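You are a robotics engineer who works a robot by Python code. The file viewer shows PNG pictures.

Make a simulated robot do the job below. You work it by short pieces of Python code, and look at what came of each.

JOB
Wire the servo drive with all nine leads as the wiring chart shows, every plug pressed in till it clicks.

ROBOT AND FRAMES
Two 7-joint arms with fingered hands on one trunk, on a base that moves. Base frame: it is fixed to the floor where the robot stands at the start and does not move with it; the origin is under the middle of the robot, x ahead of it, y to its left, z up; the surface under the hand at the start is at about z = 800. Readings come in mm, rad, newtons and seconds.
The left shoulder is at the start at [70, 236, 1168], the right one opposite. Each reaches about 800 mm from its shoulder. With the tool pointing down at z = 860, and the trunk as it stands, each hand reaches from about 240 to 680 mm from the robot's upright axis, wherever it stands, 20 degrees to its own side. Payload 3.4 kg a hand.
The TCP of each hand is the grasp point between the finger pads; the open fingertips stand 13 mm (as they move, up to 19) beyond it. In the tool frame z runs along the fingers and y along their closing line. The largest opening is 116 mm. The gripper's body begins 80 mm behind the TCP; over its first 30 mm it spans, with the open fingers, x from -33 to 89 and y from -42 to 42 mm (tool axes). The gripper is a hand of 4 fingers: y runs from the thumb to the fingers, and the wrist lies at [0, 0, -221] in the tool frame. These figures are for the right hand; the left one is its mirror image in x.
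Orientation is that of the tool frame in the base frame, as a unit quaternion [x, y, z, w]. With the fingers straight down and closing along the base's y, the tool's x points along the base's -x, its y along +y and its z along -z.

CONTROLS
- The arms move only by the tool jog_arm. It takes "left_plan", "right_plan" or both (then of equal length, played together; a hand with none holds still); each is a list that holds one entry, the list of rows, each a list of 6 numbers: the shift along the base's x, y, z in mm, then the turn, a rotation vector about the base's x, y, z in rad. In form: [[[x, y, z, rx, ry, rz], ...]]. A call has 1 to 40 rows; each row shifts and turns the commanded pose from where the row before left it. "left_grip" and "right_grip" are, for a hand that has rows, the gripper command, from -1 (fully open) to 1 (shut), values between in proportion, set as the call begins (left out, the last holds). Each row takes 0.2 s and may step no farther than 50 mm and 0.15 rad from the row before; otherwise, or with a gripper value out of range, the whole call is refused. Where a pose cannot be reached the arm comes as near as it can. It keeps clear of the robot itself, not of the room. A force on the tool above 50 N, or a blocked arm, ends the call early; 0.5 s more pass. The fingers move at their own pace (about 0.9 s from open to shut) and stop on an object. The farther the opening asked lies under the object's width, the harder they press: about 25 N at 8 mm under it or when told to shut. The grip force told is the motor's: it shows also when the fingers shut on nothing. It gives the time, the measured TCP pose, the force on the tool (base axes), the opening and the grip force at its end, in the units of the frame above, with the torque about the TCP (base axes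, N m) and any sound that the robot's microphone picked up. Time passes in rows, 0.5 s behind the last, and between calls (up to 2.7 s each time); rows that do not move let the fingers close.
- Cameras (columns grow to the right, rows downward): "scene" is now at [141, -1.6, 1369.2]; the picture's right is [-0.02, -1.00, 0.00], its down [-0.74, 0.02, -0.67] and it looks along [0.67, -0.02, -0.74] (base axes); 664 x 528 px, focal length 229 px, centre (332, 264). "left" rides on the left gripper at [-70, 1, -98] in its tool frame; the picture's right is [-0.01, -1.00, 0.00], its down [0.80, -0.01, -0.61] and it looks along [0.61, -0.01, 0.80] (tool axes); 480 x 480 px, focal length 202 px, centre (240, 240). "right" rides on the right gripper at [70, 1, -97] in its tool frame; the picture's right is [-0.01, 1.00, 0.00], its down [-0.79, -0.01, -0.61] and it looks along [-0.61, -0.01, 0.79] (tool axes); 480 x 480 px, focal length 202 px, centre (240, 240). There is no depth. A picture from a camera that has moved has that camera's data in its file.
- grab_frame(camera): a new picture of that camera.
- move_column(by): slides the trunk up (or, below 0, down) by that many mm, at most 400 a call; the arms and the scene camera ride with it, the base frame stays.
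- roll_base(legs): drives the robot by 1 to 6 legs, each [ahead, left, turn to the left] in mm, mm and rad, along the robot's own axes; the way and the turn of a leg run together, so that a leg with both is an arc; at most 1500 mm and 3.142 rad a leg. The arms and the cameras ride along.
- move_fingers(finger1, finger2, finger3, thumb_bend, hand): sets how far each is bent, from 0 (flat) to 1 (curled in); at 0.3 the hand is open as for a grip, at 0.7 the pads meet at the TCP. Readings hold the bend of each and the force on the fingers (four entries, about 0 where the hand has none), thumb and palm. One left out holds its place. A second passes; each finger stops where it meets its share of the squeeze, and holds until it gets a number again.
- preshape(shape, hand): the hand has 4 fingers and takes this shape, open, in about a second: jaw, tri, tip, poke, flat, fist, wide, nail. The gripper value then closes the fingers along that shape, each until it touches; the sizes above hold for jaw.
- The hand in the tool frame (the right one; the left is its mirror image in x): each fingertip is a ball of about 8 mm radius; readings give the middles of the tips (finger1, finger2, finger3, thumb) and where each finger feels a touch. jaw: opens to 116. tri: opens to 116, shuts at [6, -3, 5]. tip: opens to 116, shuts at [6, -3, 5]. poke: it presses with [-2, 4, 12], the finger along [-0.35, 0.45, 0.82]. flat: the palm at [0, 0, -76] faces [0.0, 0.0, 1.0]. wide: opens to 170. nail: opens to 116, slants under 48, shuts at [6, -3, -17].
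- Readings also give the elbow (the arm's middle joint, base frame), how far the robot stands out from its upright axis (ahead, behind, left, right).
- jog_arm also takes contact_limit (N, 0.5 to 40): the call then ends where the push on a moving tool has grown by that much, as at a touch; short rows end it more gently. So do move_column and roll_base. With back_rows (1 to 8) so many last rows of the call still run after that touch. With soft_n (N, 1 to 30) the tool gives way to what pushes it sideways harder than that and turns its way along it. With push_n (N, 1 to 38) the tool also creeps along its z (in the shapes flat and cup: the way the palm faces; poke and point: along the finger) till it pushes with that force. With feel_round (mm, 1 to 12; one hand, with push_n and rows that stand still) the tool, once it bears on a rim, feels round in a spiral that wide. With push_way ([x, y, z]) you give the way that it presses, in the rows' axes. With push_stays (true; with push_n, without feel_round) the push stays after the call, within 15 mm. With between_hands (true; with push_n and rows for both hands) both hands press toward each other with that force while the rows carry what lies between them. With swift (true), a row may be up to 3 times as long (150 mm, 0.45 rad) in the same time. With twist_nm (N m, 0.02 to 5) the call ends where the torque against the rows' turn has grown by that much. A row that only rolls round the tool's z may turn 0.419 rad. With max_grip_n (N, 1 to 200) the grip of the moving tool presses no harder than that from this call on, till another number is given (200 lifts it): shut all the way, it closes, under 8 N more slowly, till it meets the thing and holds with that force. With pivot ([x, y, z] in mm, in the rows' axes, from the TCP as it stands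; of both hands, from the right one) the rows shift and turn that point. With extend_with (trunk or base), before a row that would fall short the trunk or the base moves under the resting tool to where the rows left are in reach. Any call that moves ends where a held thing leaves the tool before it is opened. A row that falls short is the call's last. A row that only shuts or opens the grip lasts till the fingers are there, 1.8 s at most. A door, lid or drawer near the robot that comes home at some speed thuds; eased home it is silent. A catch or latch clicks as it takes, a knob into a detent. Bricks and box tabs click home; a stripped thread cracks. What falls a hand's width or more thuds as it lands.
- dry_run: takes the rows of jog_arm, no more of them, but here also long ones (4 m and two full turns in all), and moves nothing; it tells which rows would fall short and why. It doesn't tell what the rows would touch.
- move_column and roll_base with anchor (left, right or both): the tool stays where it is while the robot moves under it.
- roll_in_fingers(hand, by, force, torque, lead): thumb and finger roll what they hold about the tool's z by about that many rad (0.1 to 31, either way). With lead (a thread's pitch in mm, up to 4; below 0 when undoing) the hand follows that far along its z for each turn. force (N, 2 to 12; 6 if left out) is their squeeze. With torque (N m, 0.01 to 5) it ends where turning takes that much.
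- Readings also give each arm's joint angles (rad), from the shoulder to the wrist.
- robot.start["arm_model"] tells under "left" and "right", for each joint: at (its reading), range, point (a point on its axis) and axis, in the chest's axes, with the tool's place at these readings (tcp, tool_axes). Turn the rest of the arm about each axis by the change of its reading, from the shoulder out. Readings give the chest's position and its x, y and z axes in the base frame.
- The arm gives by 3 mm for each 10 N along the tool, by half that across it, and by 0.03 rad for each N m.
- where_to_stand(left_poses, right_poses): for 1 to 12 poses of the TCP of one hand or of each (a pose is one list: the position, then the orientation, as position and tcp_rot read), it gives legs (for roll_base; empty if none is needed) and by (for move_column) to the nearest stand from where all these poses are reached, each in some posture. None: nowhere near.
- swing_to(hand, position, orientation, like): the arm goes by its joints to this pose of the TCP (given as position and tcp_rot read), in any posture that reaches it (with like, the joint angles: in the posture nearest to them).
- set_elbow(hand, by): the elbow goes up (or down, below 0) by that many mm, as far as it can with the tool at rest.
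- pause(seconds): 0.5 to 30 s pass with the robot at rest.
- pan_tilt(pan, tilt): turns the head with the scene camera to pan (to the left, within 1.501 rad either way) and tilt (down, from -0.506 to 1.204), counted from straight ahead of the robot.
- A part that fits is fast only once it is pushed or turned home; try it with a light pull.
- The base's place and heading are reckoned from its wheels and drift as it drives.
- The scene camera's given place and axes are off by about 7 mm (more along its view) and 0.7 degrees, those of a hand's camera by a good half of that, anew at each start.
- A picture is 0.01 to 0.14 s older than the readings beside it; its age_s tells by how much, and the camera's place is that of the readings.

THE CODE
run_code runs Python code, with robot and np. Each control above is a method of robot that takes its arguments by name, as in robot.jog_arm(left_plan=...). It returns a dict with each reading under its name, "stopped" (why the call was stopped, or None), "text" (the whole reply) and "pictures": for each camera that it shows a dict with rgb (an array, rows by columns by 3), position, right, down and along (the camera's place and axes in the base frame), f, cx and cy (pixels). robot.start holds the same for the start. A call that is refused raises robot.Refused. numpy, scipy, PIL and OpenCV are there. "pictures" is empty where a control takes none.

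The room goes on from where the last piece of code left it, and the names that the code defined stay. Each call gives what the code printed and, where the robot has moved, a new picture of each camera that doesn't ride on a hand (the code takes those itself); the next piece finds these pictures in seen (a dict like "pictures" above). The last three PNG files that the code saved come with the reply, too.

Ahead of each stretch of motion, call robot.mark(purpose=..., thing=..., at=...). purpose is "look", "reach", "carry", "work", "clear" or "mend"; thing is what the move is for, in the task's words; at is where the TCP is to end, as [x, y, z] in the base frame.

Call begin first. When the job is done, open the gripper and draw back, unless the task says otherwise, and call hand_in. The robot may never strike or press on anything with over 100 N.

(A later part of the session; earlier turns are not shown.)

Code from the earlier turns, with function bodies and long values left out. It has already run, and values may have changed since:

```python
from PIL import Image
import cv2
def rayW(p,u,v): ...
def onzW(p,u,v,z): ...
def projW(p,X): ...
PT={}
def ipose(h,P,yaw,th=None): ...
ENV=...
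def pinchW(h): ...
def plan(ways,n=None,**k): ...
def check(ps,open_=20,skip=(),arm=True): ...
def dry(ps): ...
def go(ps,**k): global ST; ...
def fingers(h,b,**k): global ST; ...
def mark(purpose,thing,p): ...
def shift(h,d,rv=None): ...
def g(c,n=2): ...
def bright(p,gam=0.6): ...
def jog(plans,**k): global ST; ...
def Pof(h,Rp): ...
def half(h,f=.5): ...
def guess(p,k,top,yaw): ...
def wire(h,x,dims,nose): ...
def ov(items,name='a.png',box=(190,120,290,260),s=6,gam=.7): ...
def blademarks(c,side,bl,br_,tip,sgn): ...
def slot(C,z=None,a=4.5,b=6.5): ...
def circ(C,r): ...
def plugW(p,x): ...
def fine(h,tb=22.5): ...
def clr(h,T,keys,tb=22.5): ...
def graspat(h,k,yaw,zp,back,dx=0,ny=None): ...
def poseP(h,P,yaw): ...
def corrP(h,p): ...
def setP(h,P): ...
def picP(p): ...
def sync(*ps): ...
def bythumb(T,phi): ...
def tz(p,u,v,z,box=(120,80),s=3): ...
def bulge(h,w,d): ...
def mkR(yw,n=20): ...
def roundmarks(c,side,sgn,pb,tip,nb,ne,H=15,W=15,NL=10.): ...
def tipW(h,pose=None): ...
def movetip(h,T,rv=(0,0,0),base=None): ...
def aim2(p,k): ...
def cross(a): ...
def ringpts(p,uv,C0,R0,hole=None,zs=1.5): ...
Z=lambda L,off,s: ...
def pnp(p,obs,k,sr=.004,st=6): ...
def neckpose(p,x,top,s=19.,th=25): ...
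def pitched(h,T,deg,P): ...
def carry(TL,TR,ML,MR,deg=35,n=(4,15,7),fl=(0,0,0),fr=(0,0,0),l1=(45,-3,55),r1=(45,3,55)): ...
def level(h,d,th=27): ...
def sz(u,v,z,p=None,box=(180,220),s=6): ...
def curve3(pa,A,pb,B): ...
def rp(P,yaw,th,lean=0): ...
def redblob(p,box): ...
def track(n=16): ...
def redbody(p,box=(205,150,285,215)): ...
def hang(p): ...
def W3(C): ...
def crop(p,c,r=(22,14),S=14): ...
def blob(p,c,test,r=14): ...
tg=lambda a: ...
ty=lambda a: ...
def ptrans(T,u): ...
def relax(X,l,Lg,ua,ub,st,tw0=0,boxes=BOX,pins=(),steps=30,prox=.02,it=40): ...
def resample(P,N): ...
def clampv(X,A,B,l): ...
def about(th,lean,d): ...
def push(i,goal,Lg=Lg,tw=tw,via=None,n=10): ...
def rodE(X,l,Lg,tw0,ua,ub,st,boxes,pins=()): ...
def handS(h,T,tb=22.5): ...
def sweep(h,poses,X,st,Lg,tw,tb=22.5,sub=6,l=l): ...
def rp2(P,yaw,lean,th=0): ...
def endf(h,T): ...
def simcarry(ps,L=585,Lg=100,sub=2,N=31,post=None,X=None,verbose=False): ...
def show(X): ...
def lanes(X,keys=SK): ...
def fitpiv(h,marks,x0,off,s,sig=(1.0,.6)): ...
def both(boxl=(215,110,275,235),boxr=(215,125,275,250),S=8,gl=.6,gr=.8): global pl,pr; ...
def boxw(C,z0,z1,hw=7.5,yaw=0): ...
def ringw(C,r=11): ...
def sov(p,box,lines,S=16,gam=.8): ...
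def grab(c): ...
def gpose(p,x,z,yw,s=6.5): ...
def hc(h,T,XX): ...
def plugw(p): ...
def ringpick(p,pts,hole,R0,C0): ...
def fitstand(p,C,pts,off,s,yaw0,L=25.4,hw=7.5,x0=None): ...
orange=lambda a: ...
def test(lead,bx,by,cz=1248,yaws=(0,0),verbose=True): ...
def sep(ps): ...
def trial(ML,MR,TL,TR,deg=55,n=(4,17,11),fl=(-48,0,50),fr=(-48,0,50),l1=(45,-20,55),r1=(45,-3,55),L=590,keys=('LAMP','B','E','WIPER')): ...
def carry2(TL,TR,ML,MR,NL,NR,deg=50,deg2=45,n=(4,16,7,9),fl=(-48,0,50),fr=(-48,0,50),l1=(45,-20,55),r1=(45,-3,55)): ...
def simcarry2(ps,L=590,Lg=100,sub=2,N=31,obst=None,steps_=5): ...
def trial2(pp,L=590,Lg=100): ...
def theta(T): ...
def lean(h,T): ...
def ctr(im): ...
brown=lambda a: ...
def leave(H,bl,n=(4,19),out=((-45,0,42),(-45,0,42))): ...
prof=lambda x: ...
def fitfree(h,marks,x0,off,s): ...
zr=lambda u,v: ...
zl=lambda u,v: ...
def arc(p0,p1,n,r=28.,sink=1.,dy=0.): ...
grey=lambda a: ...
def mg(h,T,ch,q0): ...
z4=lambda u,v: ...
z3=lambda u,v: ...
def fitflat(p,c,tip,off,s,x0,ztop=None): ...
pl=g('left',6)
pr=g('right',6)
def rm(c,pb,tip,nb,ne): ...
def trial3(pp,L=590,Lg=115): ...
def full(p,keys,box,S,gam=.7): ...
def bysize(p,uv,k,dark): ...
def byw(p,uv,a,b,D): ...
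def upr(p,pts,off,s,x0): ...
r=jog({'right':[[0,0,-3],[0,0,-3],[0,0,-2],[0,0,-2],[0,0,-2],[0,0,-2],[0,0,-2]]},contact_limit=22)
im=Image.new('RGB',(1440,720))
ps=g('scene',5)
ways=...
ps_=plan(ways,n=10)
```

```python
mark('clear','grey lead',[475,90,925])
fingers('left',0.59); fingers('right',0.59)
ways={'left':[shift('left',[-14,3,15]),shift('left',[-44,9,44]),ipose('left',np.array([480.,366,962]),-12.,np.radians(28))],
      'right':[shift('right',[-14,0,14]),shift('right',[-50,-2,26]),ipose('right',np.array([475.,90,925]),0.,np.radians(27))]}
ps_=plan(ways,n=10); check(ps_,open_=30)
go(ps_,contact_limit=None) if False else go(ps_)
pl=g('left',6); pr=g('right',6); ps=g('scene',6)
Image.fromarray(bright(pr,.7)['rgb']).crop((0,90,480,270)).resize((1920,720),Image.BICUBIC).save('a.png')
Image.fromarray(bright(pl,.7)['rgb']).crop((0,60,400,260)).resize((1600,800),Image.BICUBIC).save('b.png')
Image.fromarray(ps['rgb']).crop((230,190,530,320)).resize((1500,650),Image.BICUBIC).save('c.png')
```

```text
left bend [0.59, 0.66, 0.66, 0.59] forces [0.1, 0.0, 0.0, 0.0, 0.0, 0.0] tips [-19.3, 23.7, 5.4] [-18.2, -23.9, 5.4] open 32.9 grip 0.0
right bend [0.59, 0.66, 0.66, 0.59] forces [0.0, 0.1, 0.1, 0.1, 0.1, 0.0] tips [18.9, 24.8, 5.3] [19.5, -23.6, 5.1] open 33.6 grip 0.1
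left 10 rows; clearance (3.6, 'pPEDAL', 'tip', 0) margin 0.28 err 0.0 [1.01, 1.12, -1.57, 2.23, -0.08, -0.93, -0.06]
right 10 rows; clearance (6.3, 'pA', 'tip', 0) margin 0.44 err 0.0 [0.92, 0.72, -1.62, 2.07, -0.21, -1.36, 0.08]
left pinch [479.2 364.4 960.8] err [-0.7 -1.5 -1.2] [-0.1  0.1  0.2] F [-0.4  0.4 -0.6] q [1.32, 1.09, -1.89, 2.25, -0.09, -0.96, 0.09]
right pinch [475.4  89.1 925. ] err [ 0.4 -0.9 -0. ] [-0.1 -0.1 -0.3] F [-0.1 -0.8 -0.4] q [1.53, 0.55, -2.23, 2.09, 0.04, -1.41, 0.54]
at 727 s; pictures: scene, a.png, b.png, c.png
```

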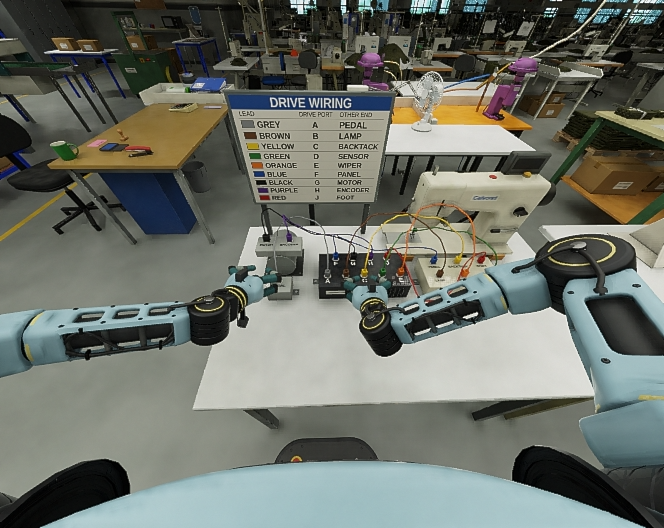

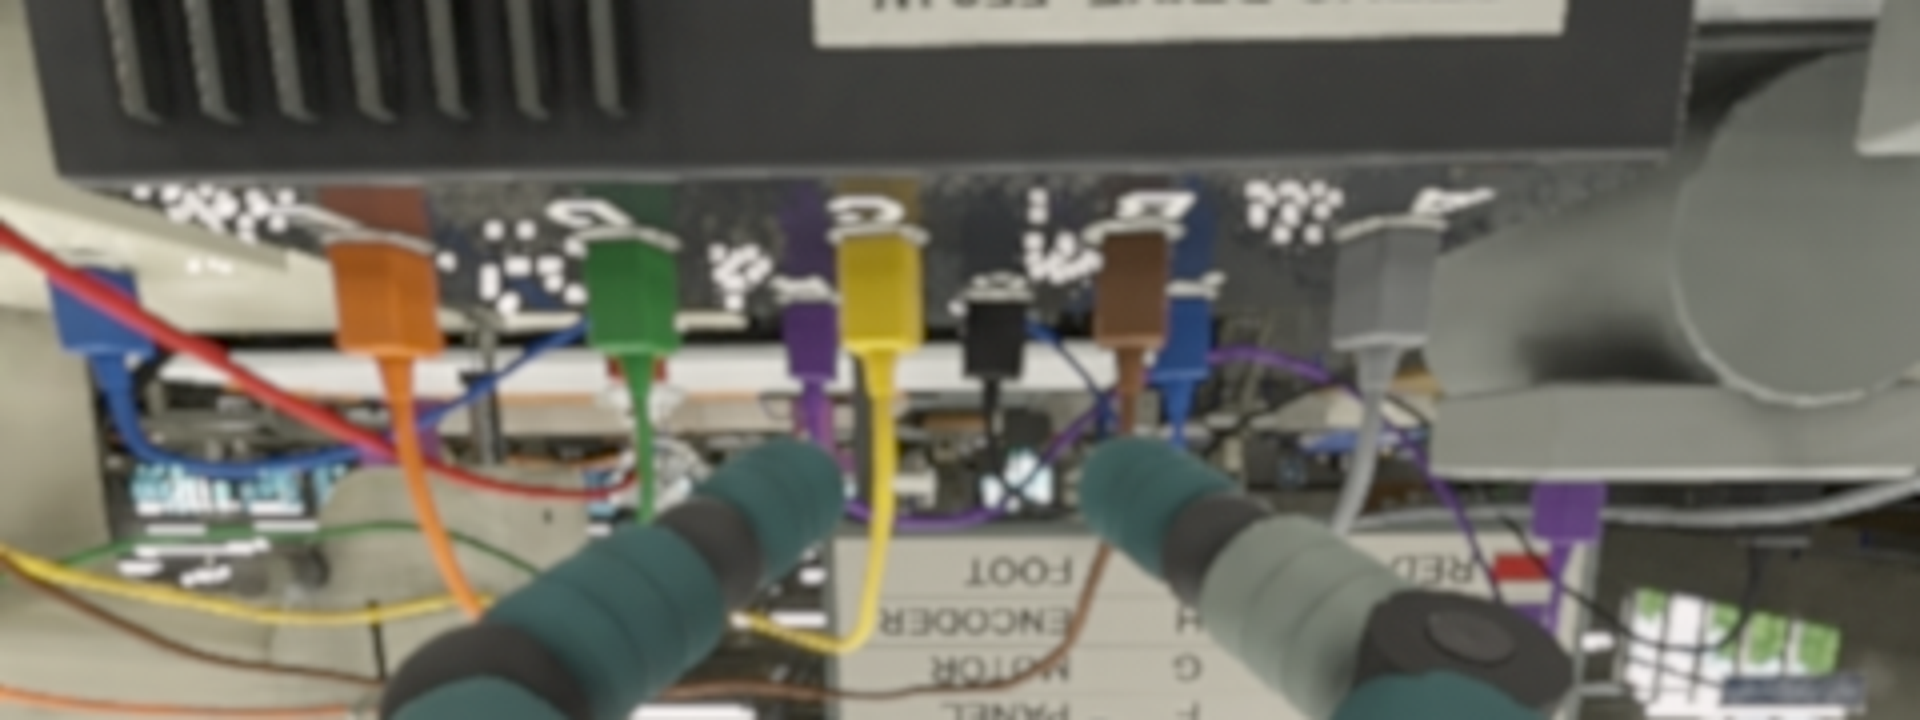

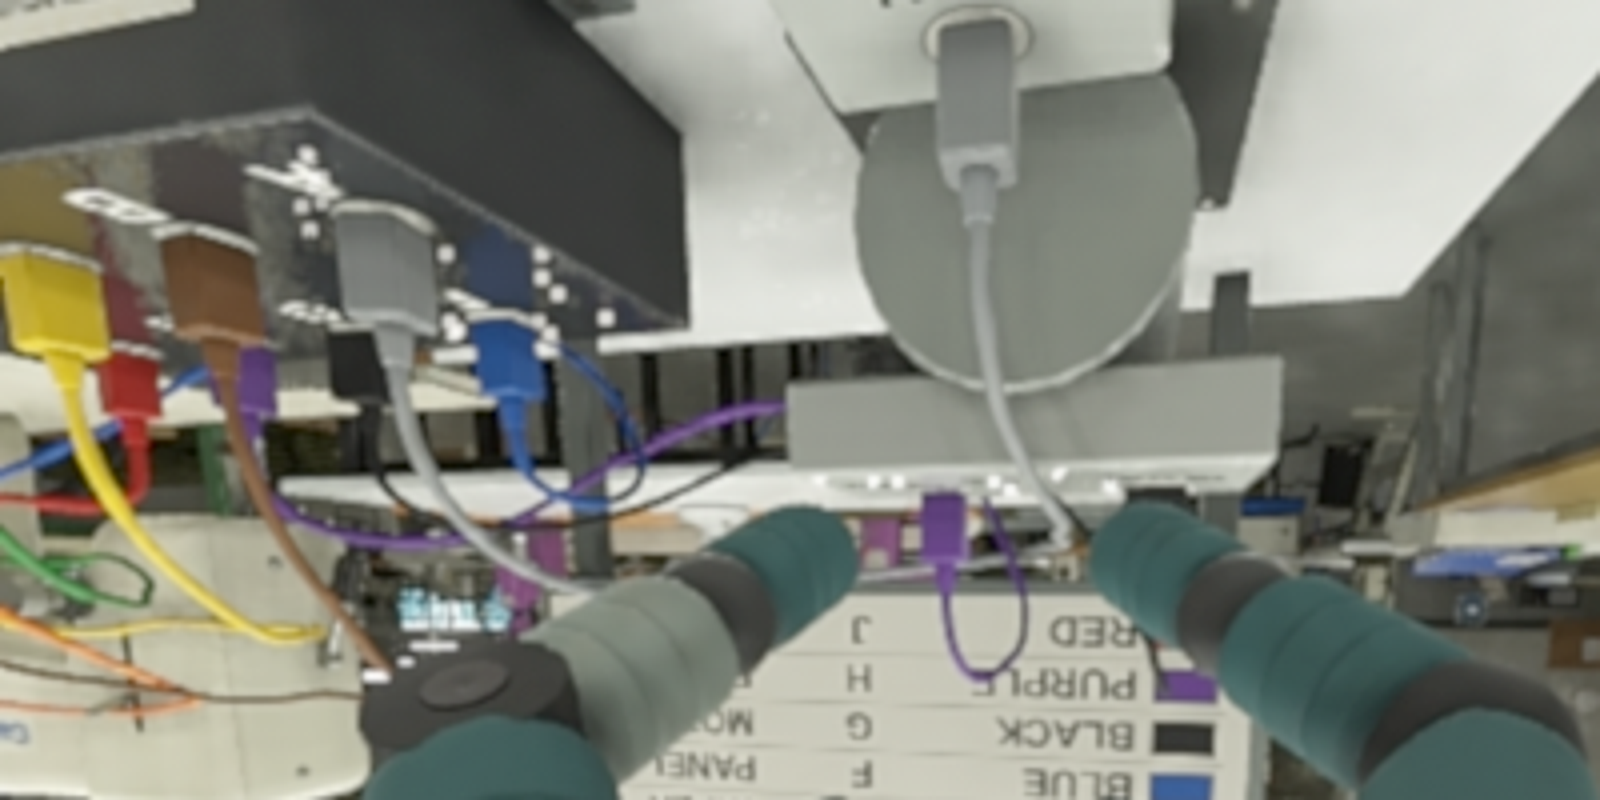

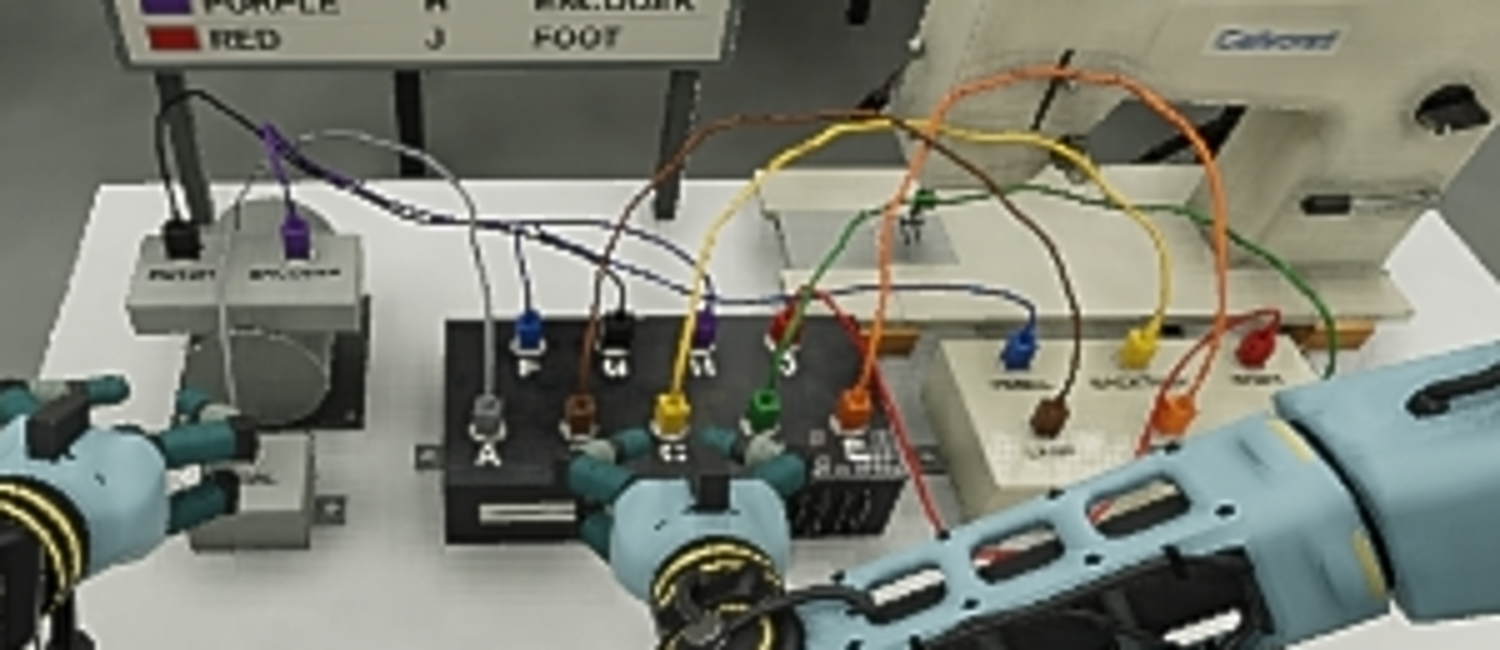

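```python
Image.fromarray(bright(pr,.8)['rgb']).resize((960,960),Image.BICUBIC).save('a.png')
Image.fromarray(bright(pl,.8)['rgb']).resize((960,960),Image.BICUBIC).save('b.png')
for uv in [(230+940/5,190+530/5),(230+990/5,190+560/5),(230+1110/5,190+505/5)]:
    print([onzW(ps,*uv,z).round(0).tolist() for z in (803,830,860)])
```

```text
[[523.0, -121.0, 803.0], [505.0, -108.0, 830.0], [485.0, -93.0, 860.0]]
[[498.0, -148.0, 803.0], [482.0, -134.0, 830.0], [463.0, -118.0, 860.0]]
[[542.0, -247.0, 803.0], [524.0, -229.0, 830.0], [503.0, -208.0, 860.0]]
at 727 s; pictures: a.png, b.png
```

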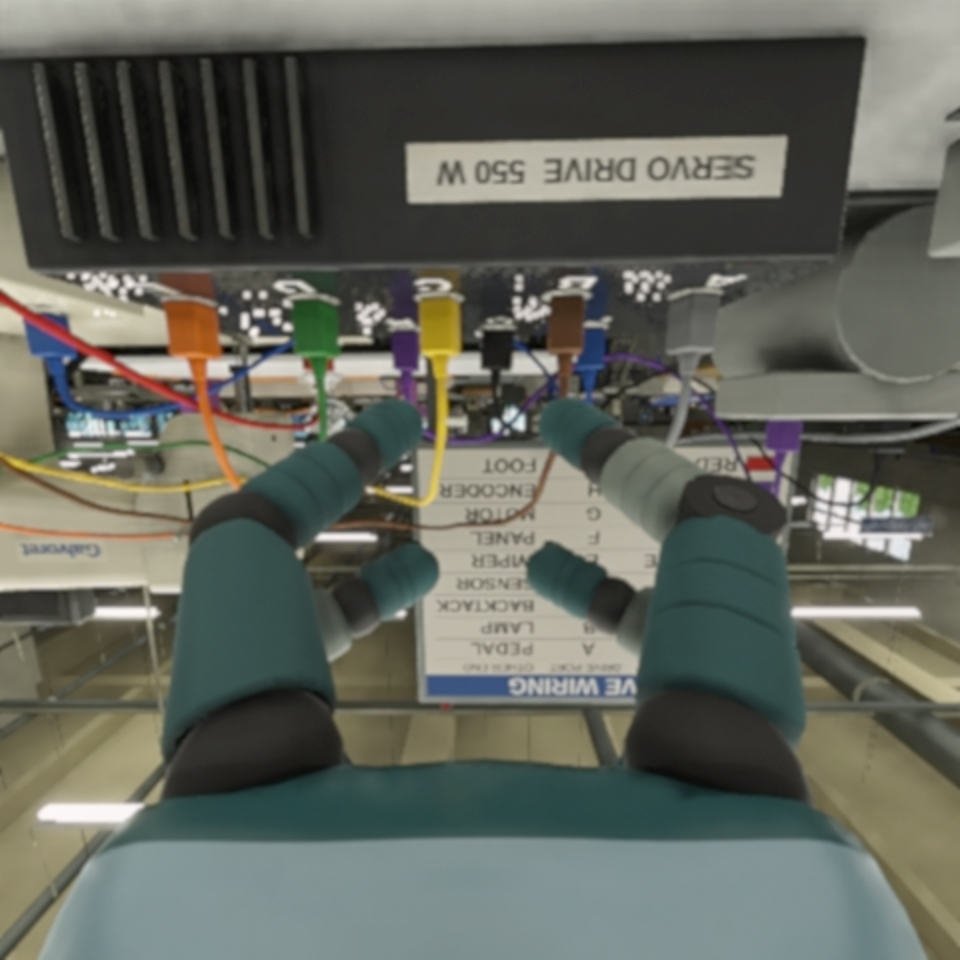

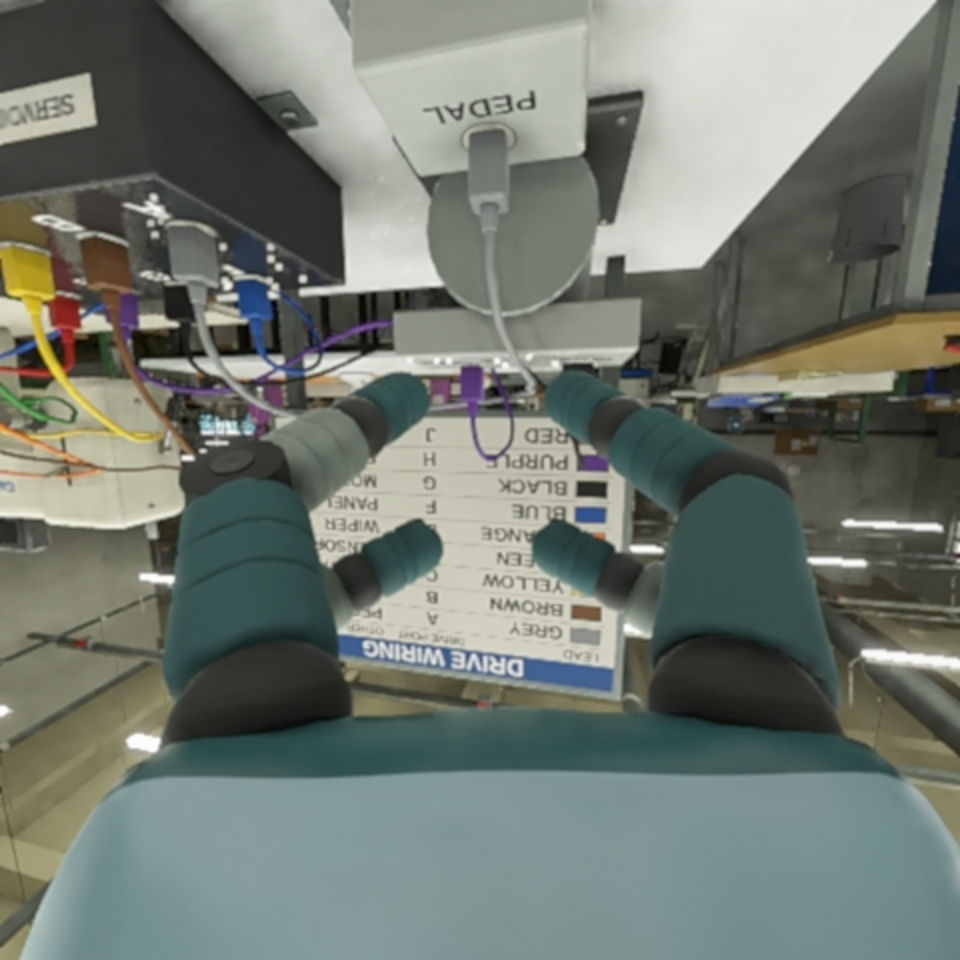

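```python
sync(pl,pr)
ways={'left':[ipose('left',np.array([440.,400,975]),-6.,np.radians(28))],
      'right':[ipose('right',np.array([462.,-70,942]),-7.,np.radians(25)),ipose('right',np.array([466.,-243,938]),-17.,np.radians(22))]}
ps_=plan(ways,n=12); check(ps_,open_=116); r=dry(ps_)
if 'every row is in reach' in r['text']:
    mark('clear','the wired drive',[466,-243,938])
    go(ps_,left_grip=-1,right_grip=-1)
    pl=g('left',6); pr=g('right',8); ps=g('scene',8)
    Image.fromarray(bright(pr,.9)['rgb']).crop((110,100,430,240)).resize((1920,840),Image.BICUBIC).save('a.png')
    Image.fromarray(bright(pl,.7)['rgb']).crop((0,60,400,260)).resize((1600,800),Image.BICUBIC).save('b.png')
    Image.fromarray(ps['rgb']).crop((230,190,530,320)).resize((1500,650),Image.BICUBIC).save('c.png')
```

```text
left 12 rows; clearance (112.2, 'pPEDAL', 'tip', 0) margin 0.10 err 0.0 [0.96, 1.27, -1.57, 2.41, -0.13, -1.05, 0.0]
right 12 rows; clearance (65.6, 'drive', 'tip', 0) margin 0.25 err 0.0 [0.86, 1.54, -1.58, 2.07, -0.41, -0.86, 0.47]
every row is in reach
left fingertips at the last pose, as now bent (base frame): [[748.0, 440.0, 975.0], [748.0, 443.0, 1019.0], [759.0, 483.0, 1019.0], [762.0, 486.0, 976.0]]
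right fingertips at the last pose, as now bent (base frame): [[679.0, -153.0, 937.0], [671.0, -153.0, 981.0], [653.0, -191.0, 980.0], [657.0, -196.0, 937.0]]
left pinch [440.2 399.7 976.1] err [ 0.2 -0.4  1.1] [0.2 0.1 0.2] F [ 1.  -0.  -0.4] q [1.28, 1.24, -1.9, 2.4, -0.14, -1.07, 0.11]
right pinch [ 466.8 -243.4  937.5] err [ 0.8 -0.5 -0.5] [0.1 0.1 0.2] F [ 0.1 -0.3  0. ] q [1.34, 1.54, -2.08, 2.06, -0.43, -0.86, 0.52]
at 731 s; pictures: scene, a.png, b.png, c.png
```

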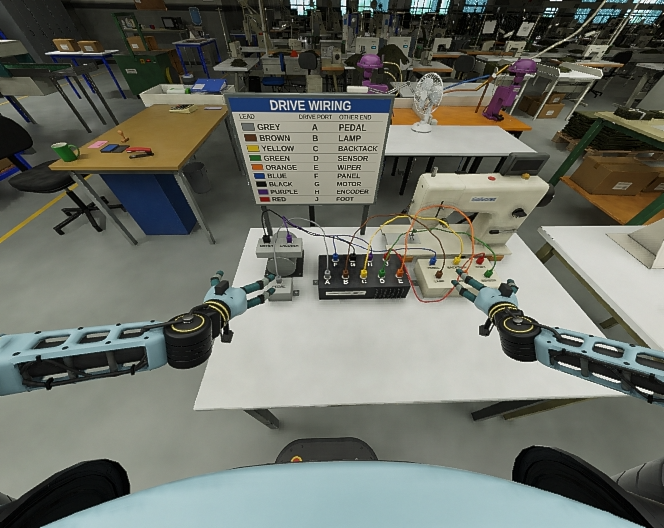

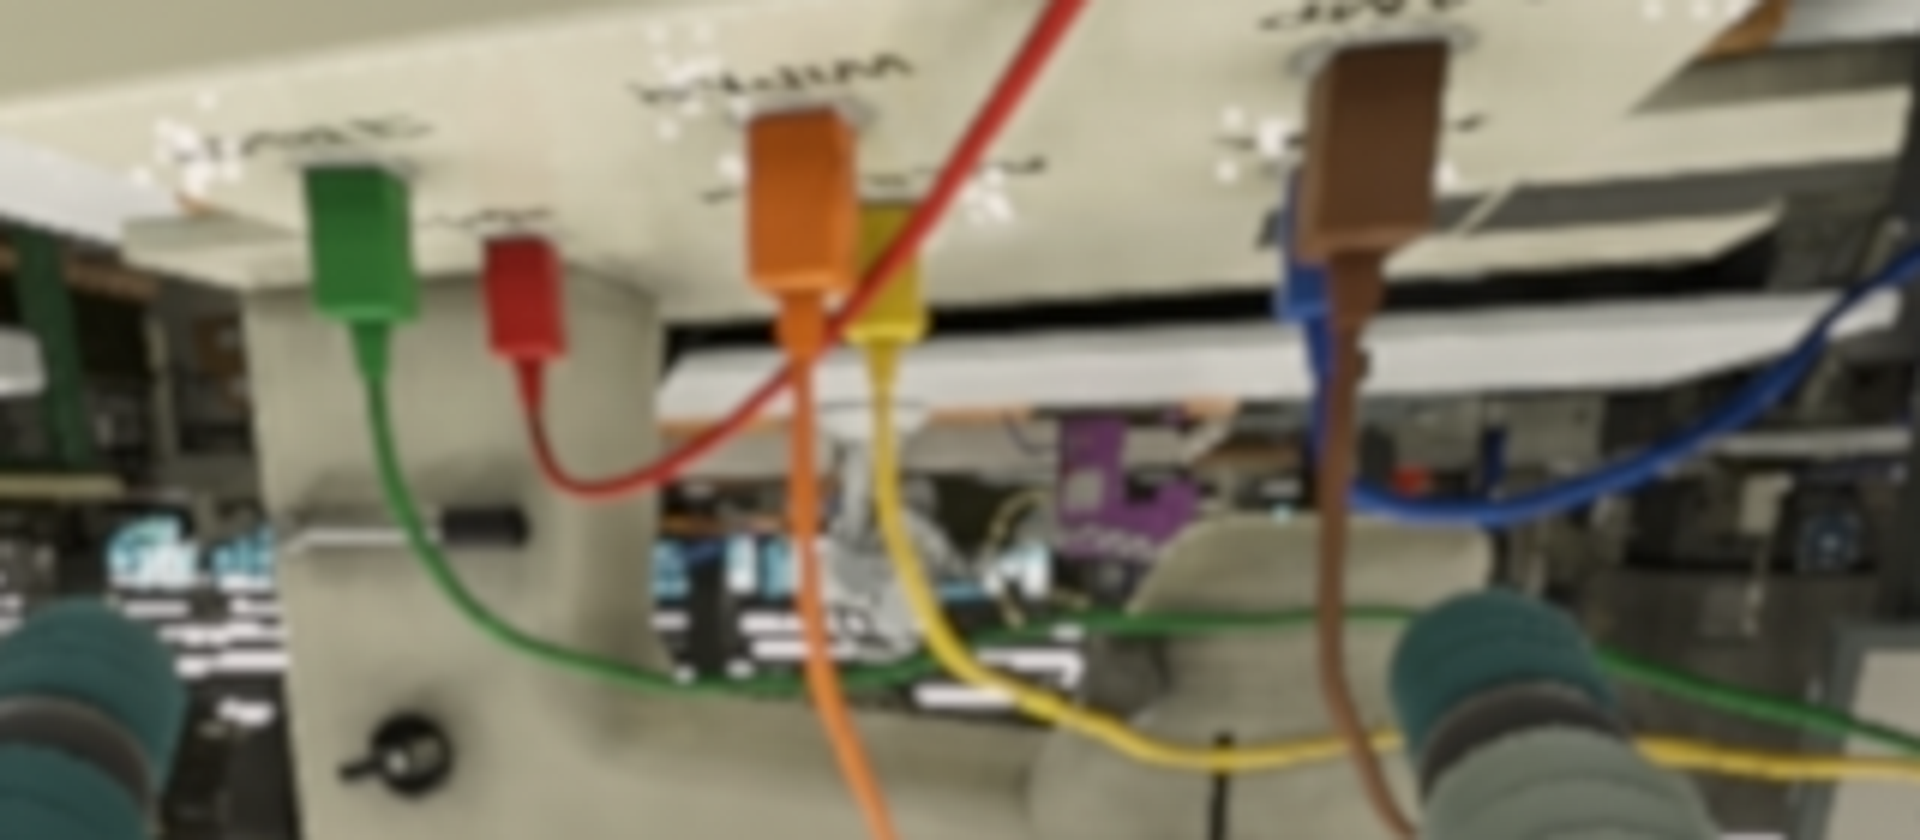

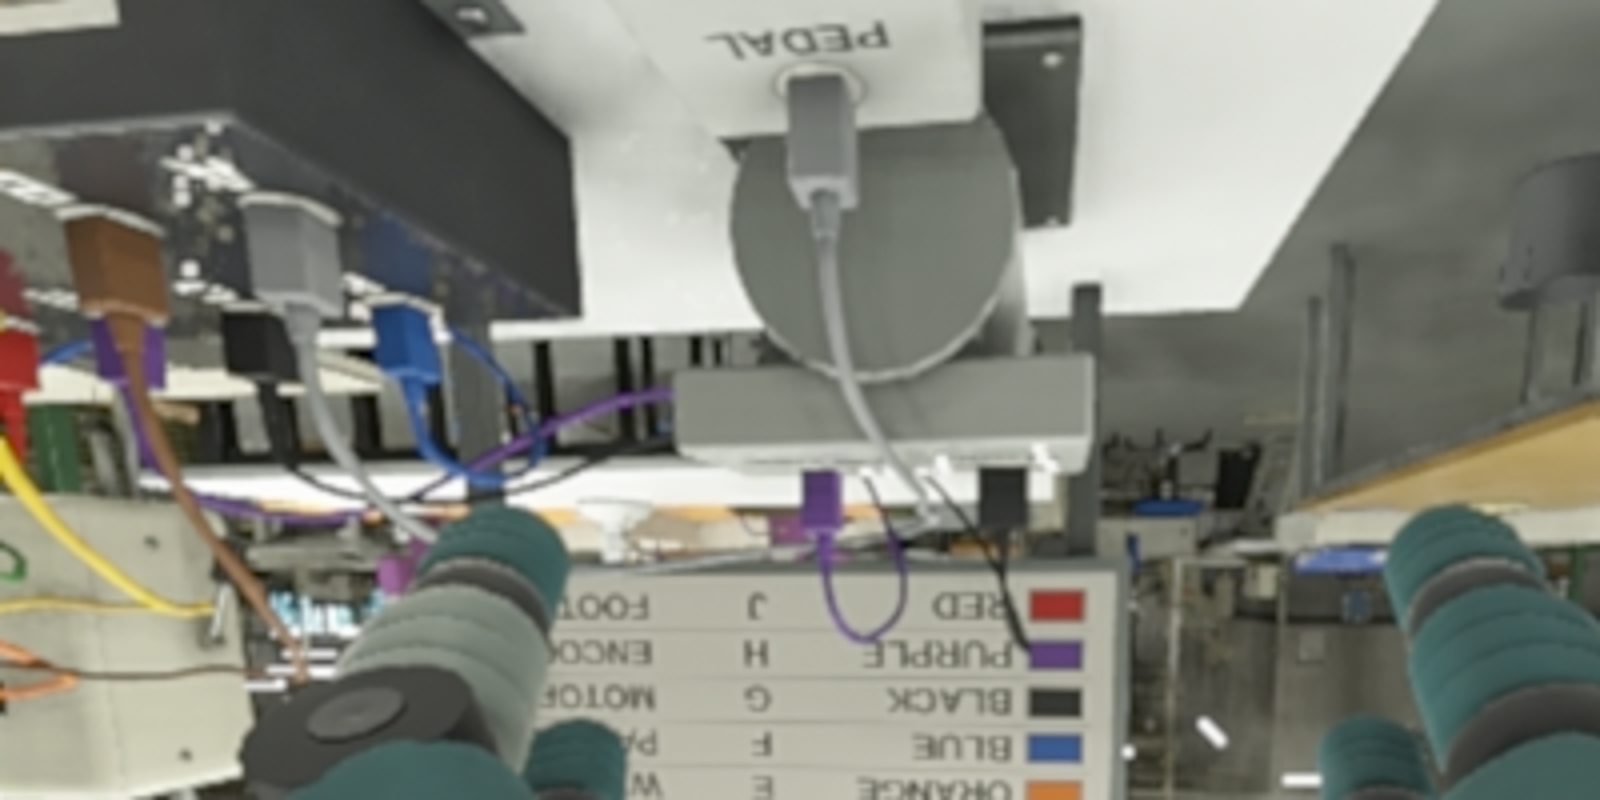

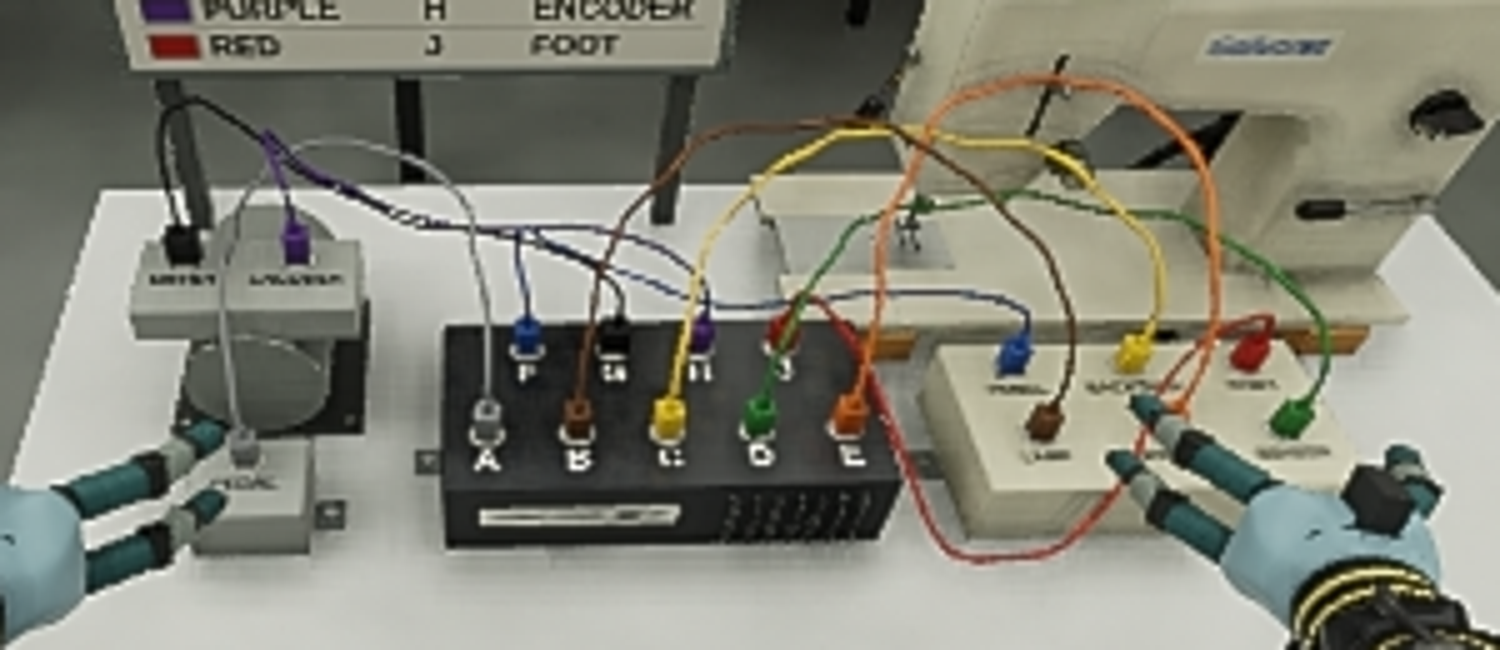

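```python
def zat(p,uv,C,back):
    o,d=rayW(p,*uv); hd=np.hypot(d[0],d[1]); D=np.hypot(*(C[:2]-o[:2]))-back; X=o+d*D/hd; return X[2]
im=bright(pr,1.)['rgb'].astype(np.float32)
def edge(u,v0,v1,ch):
    prof=np.array([cv2.getRectSubPix(im[...,ch],(3,1),(u-.5,v-.5)).mean() for v in np.arange(v0,v1,.1)]); half=(prof[0]+prof[-1])/2
    i=np.argmax((prof<half) if prof[0]>prof[-1] else (prof>half)); return v0+i*.1
for k,(u,v) in dict(SENSOR=(340,166),FOOT=(515,238),WIPER=(795,111),BACKTACK=(885,206),LAMP=(1390,44)).items():
    u,v=110+u/6,100+v/6; ve=edge(u,v-1.6,v+2.5,2); print(k,'edge row %.1f'%ve,'face z %.1f'%zat(pr,(u,ve),PT[k],7.5))
ims=[]
for k in ('SENSOR','FOOT','WIPER','BACKTACK','LAMP'):
    u,v=projW(pr,PT[k]).round().astype(int); ims.append(Image.fromarray(bright(pr,1.3)['rgb']).crop((u-18,v-10,u+18,v+30)).resize((360,400),Image.BICUBIC))
o_=Image.new('RGB',(1800,400)); [o_.paste(t,(360*i,0)) for i,t in enumerate(ims)]; o_.save('a.png')
Image.fromarray(ps['rgb']).crop((220,85,400,210)).resize((1080,750),Image.BICUBIC).save('b.png')
```

```text
SENSOR edge row 127.7 face z 862.7
FOOT edge row 139.6 face z 862.7
WIPER edge row 118.5 face z 862.1
BACKTACK edge row 133.8 face z 862.4
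LAMP edge row 107.0 face z 861.9
at 731 s; pictures: a.png, b.png
```

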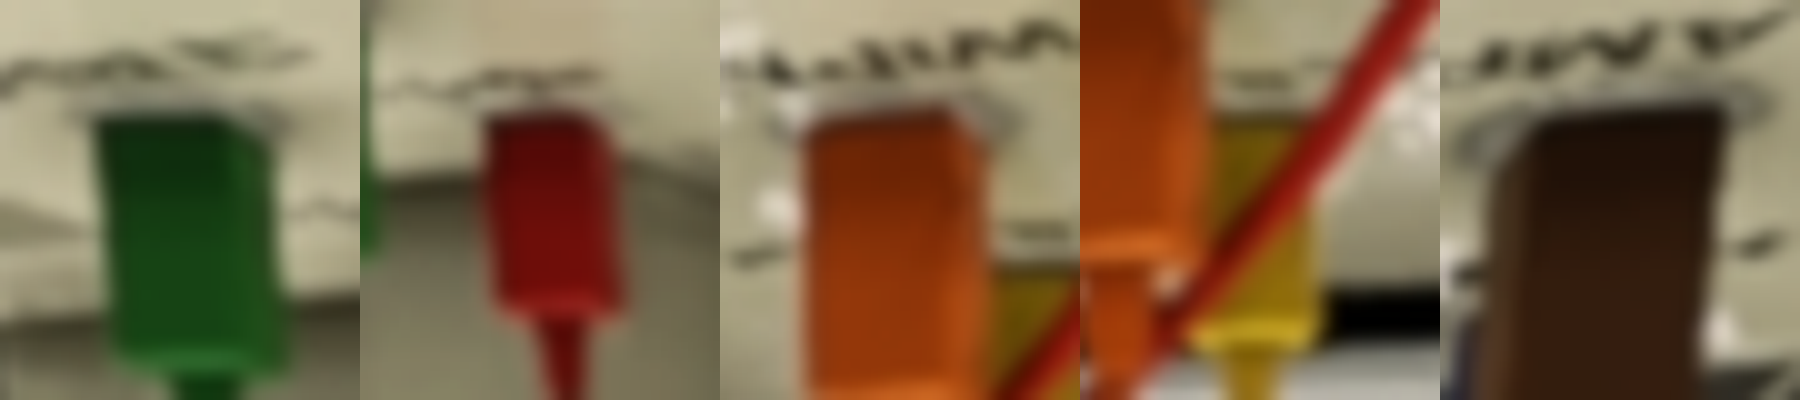

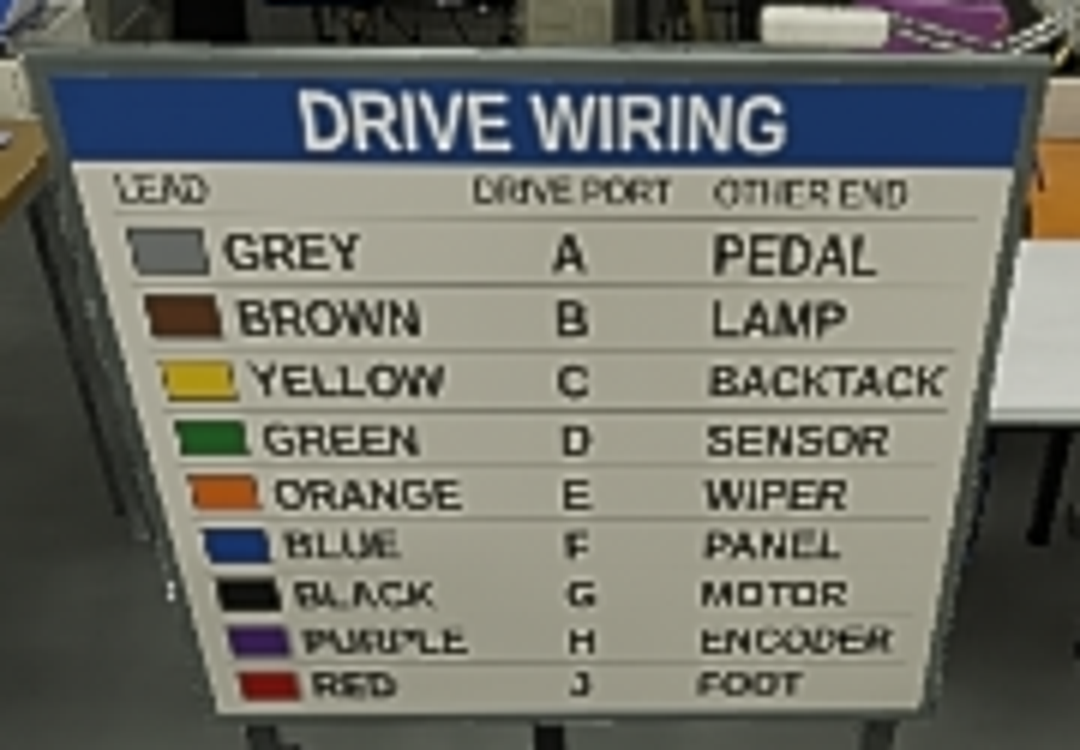

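Request:
hand_in()

```text
Handed in.
```

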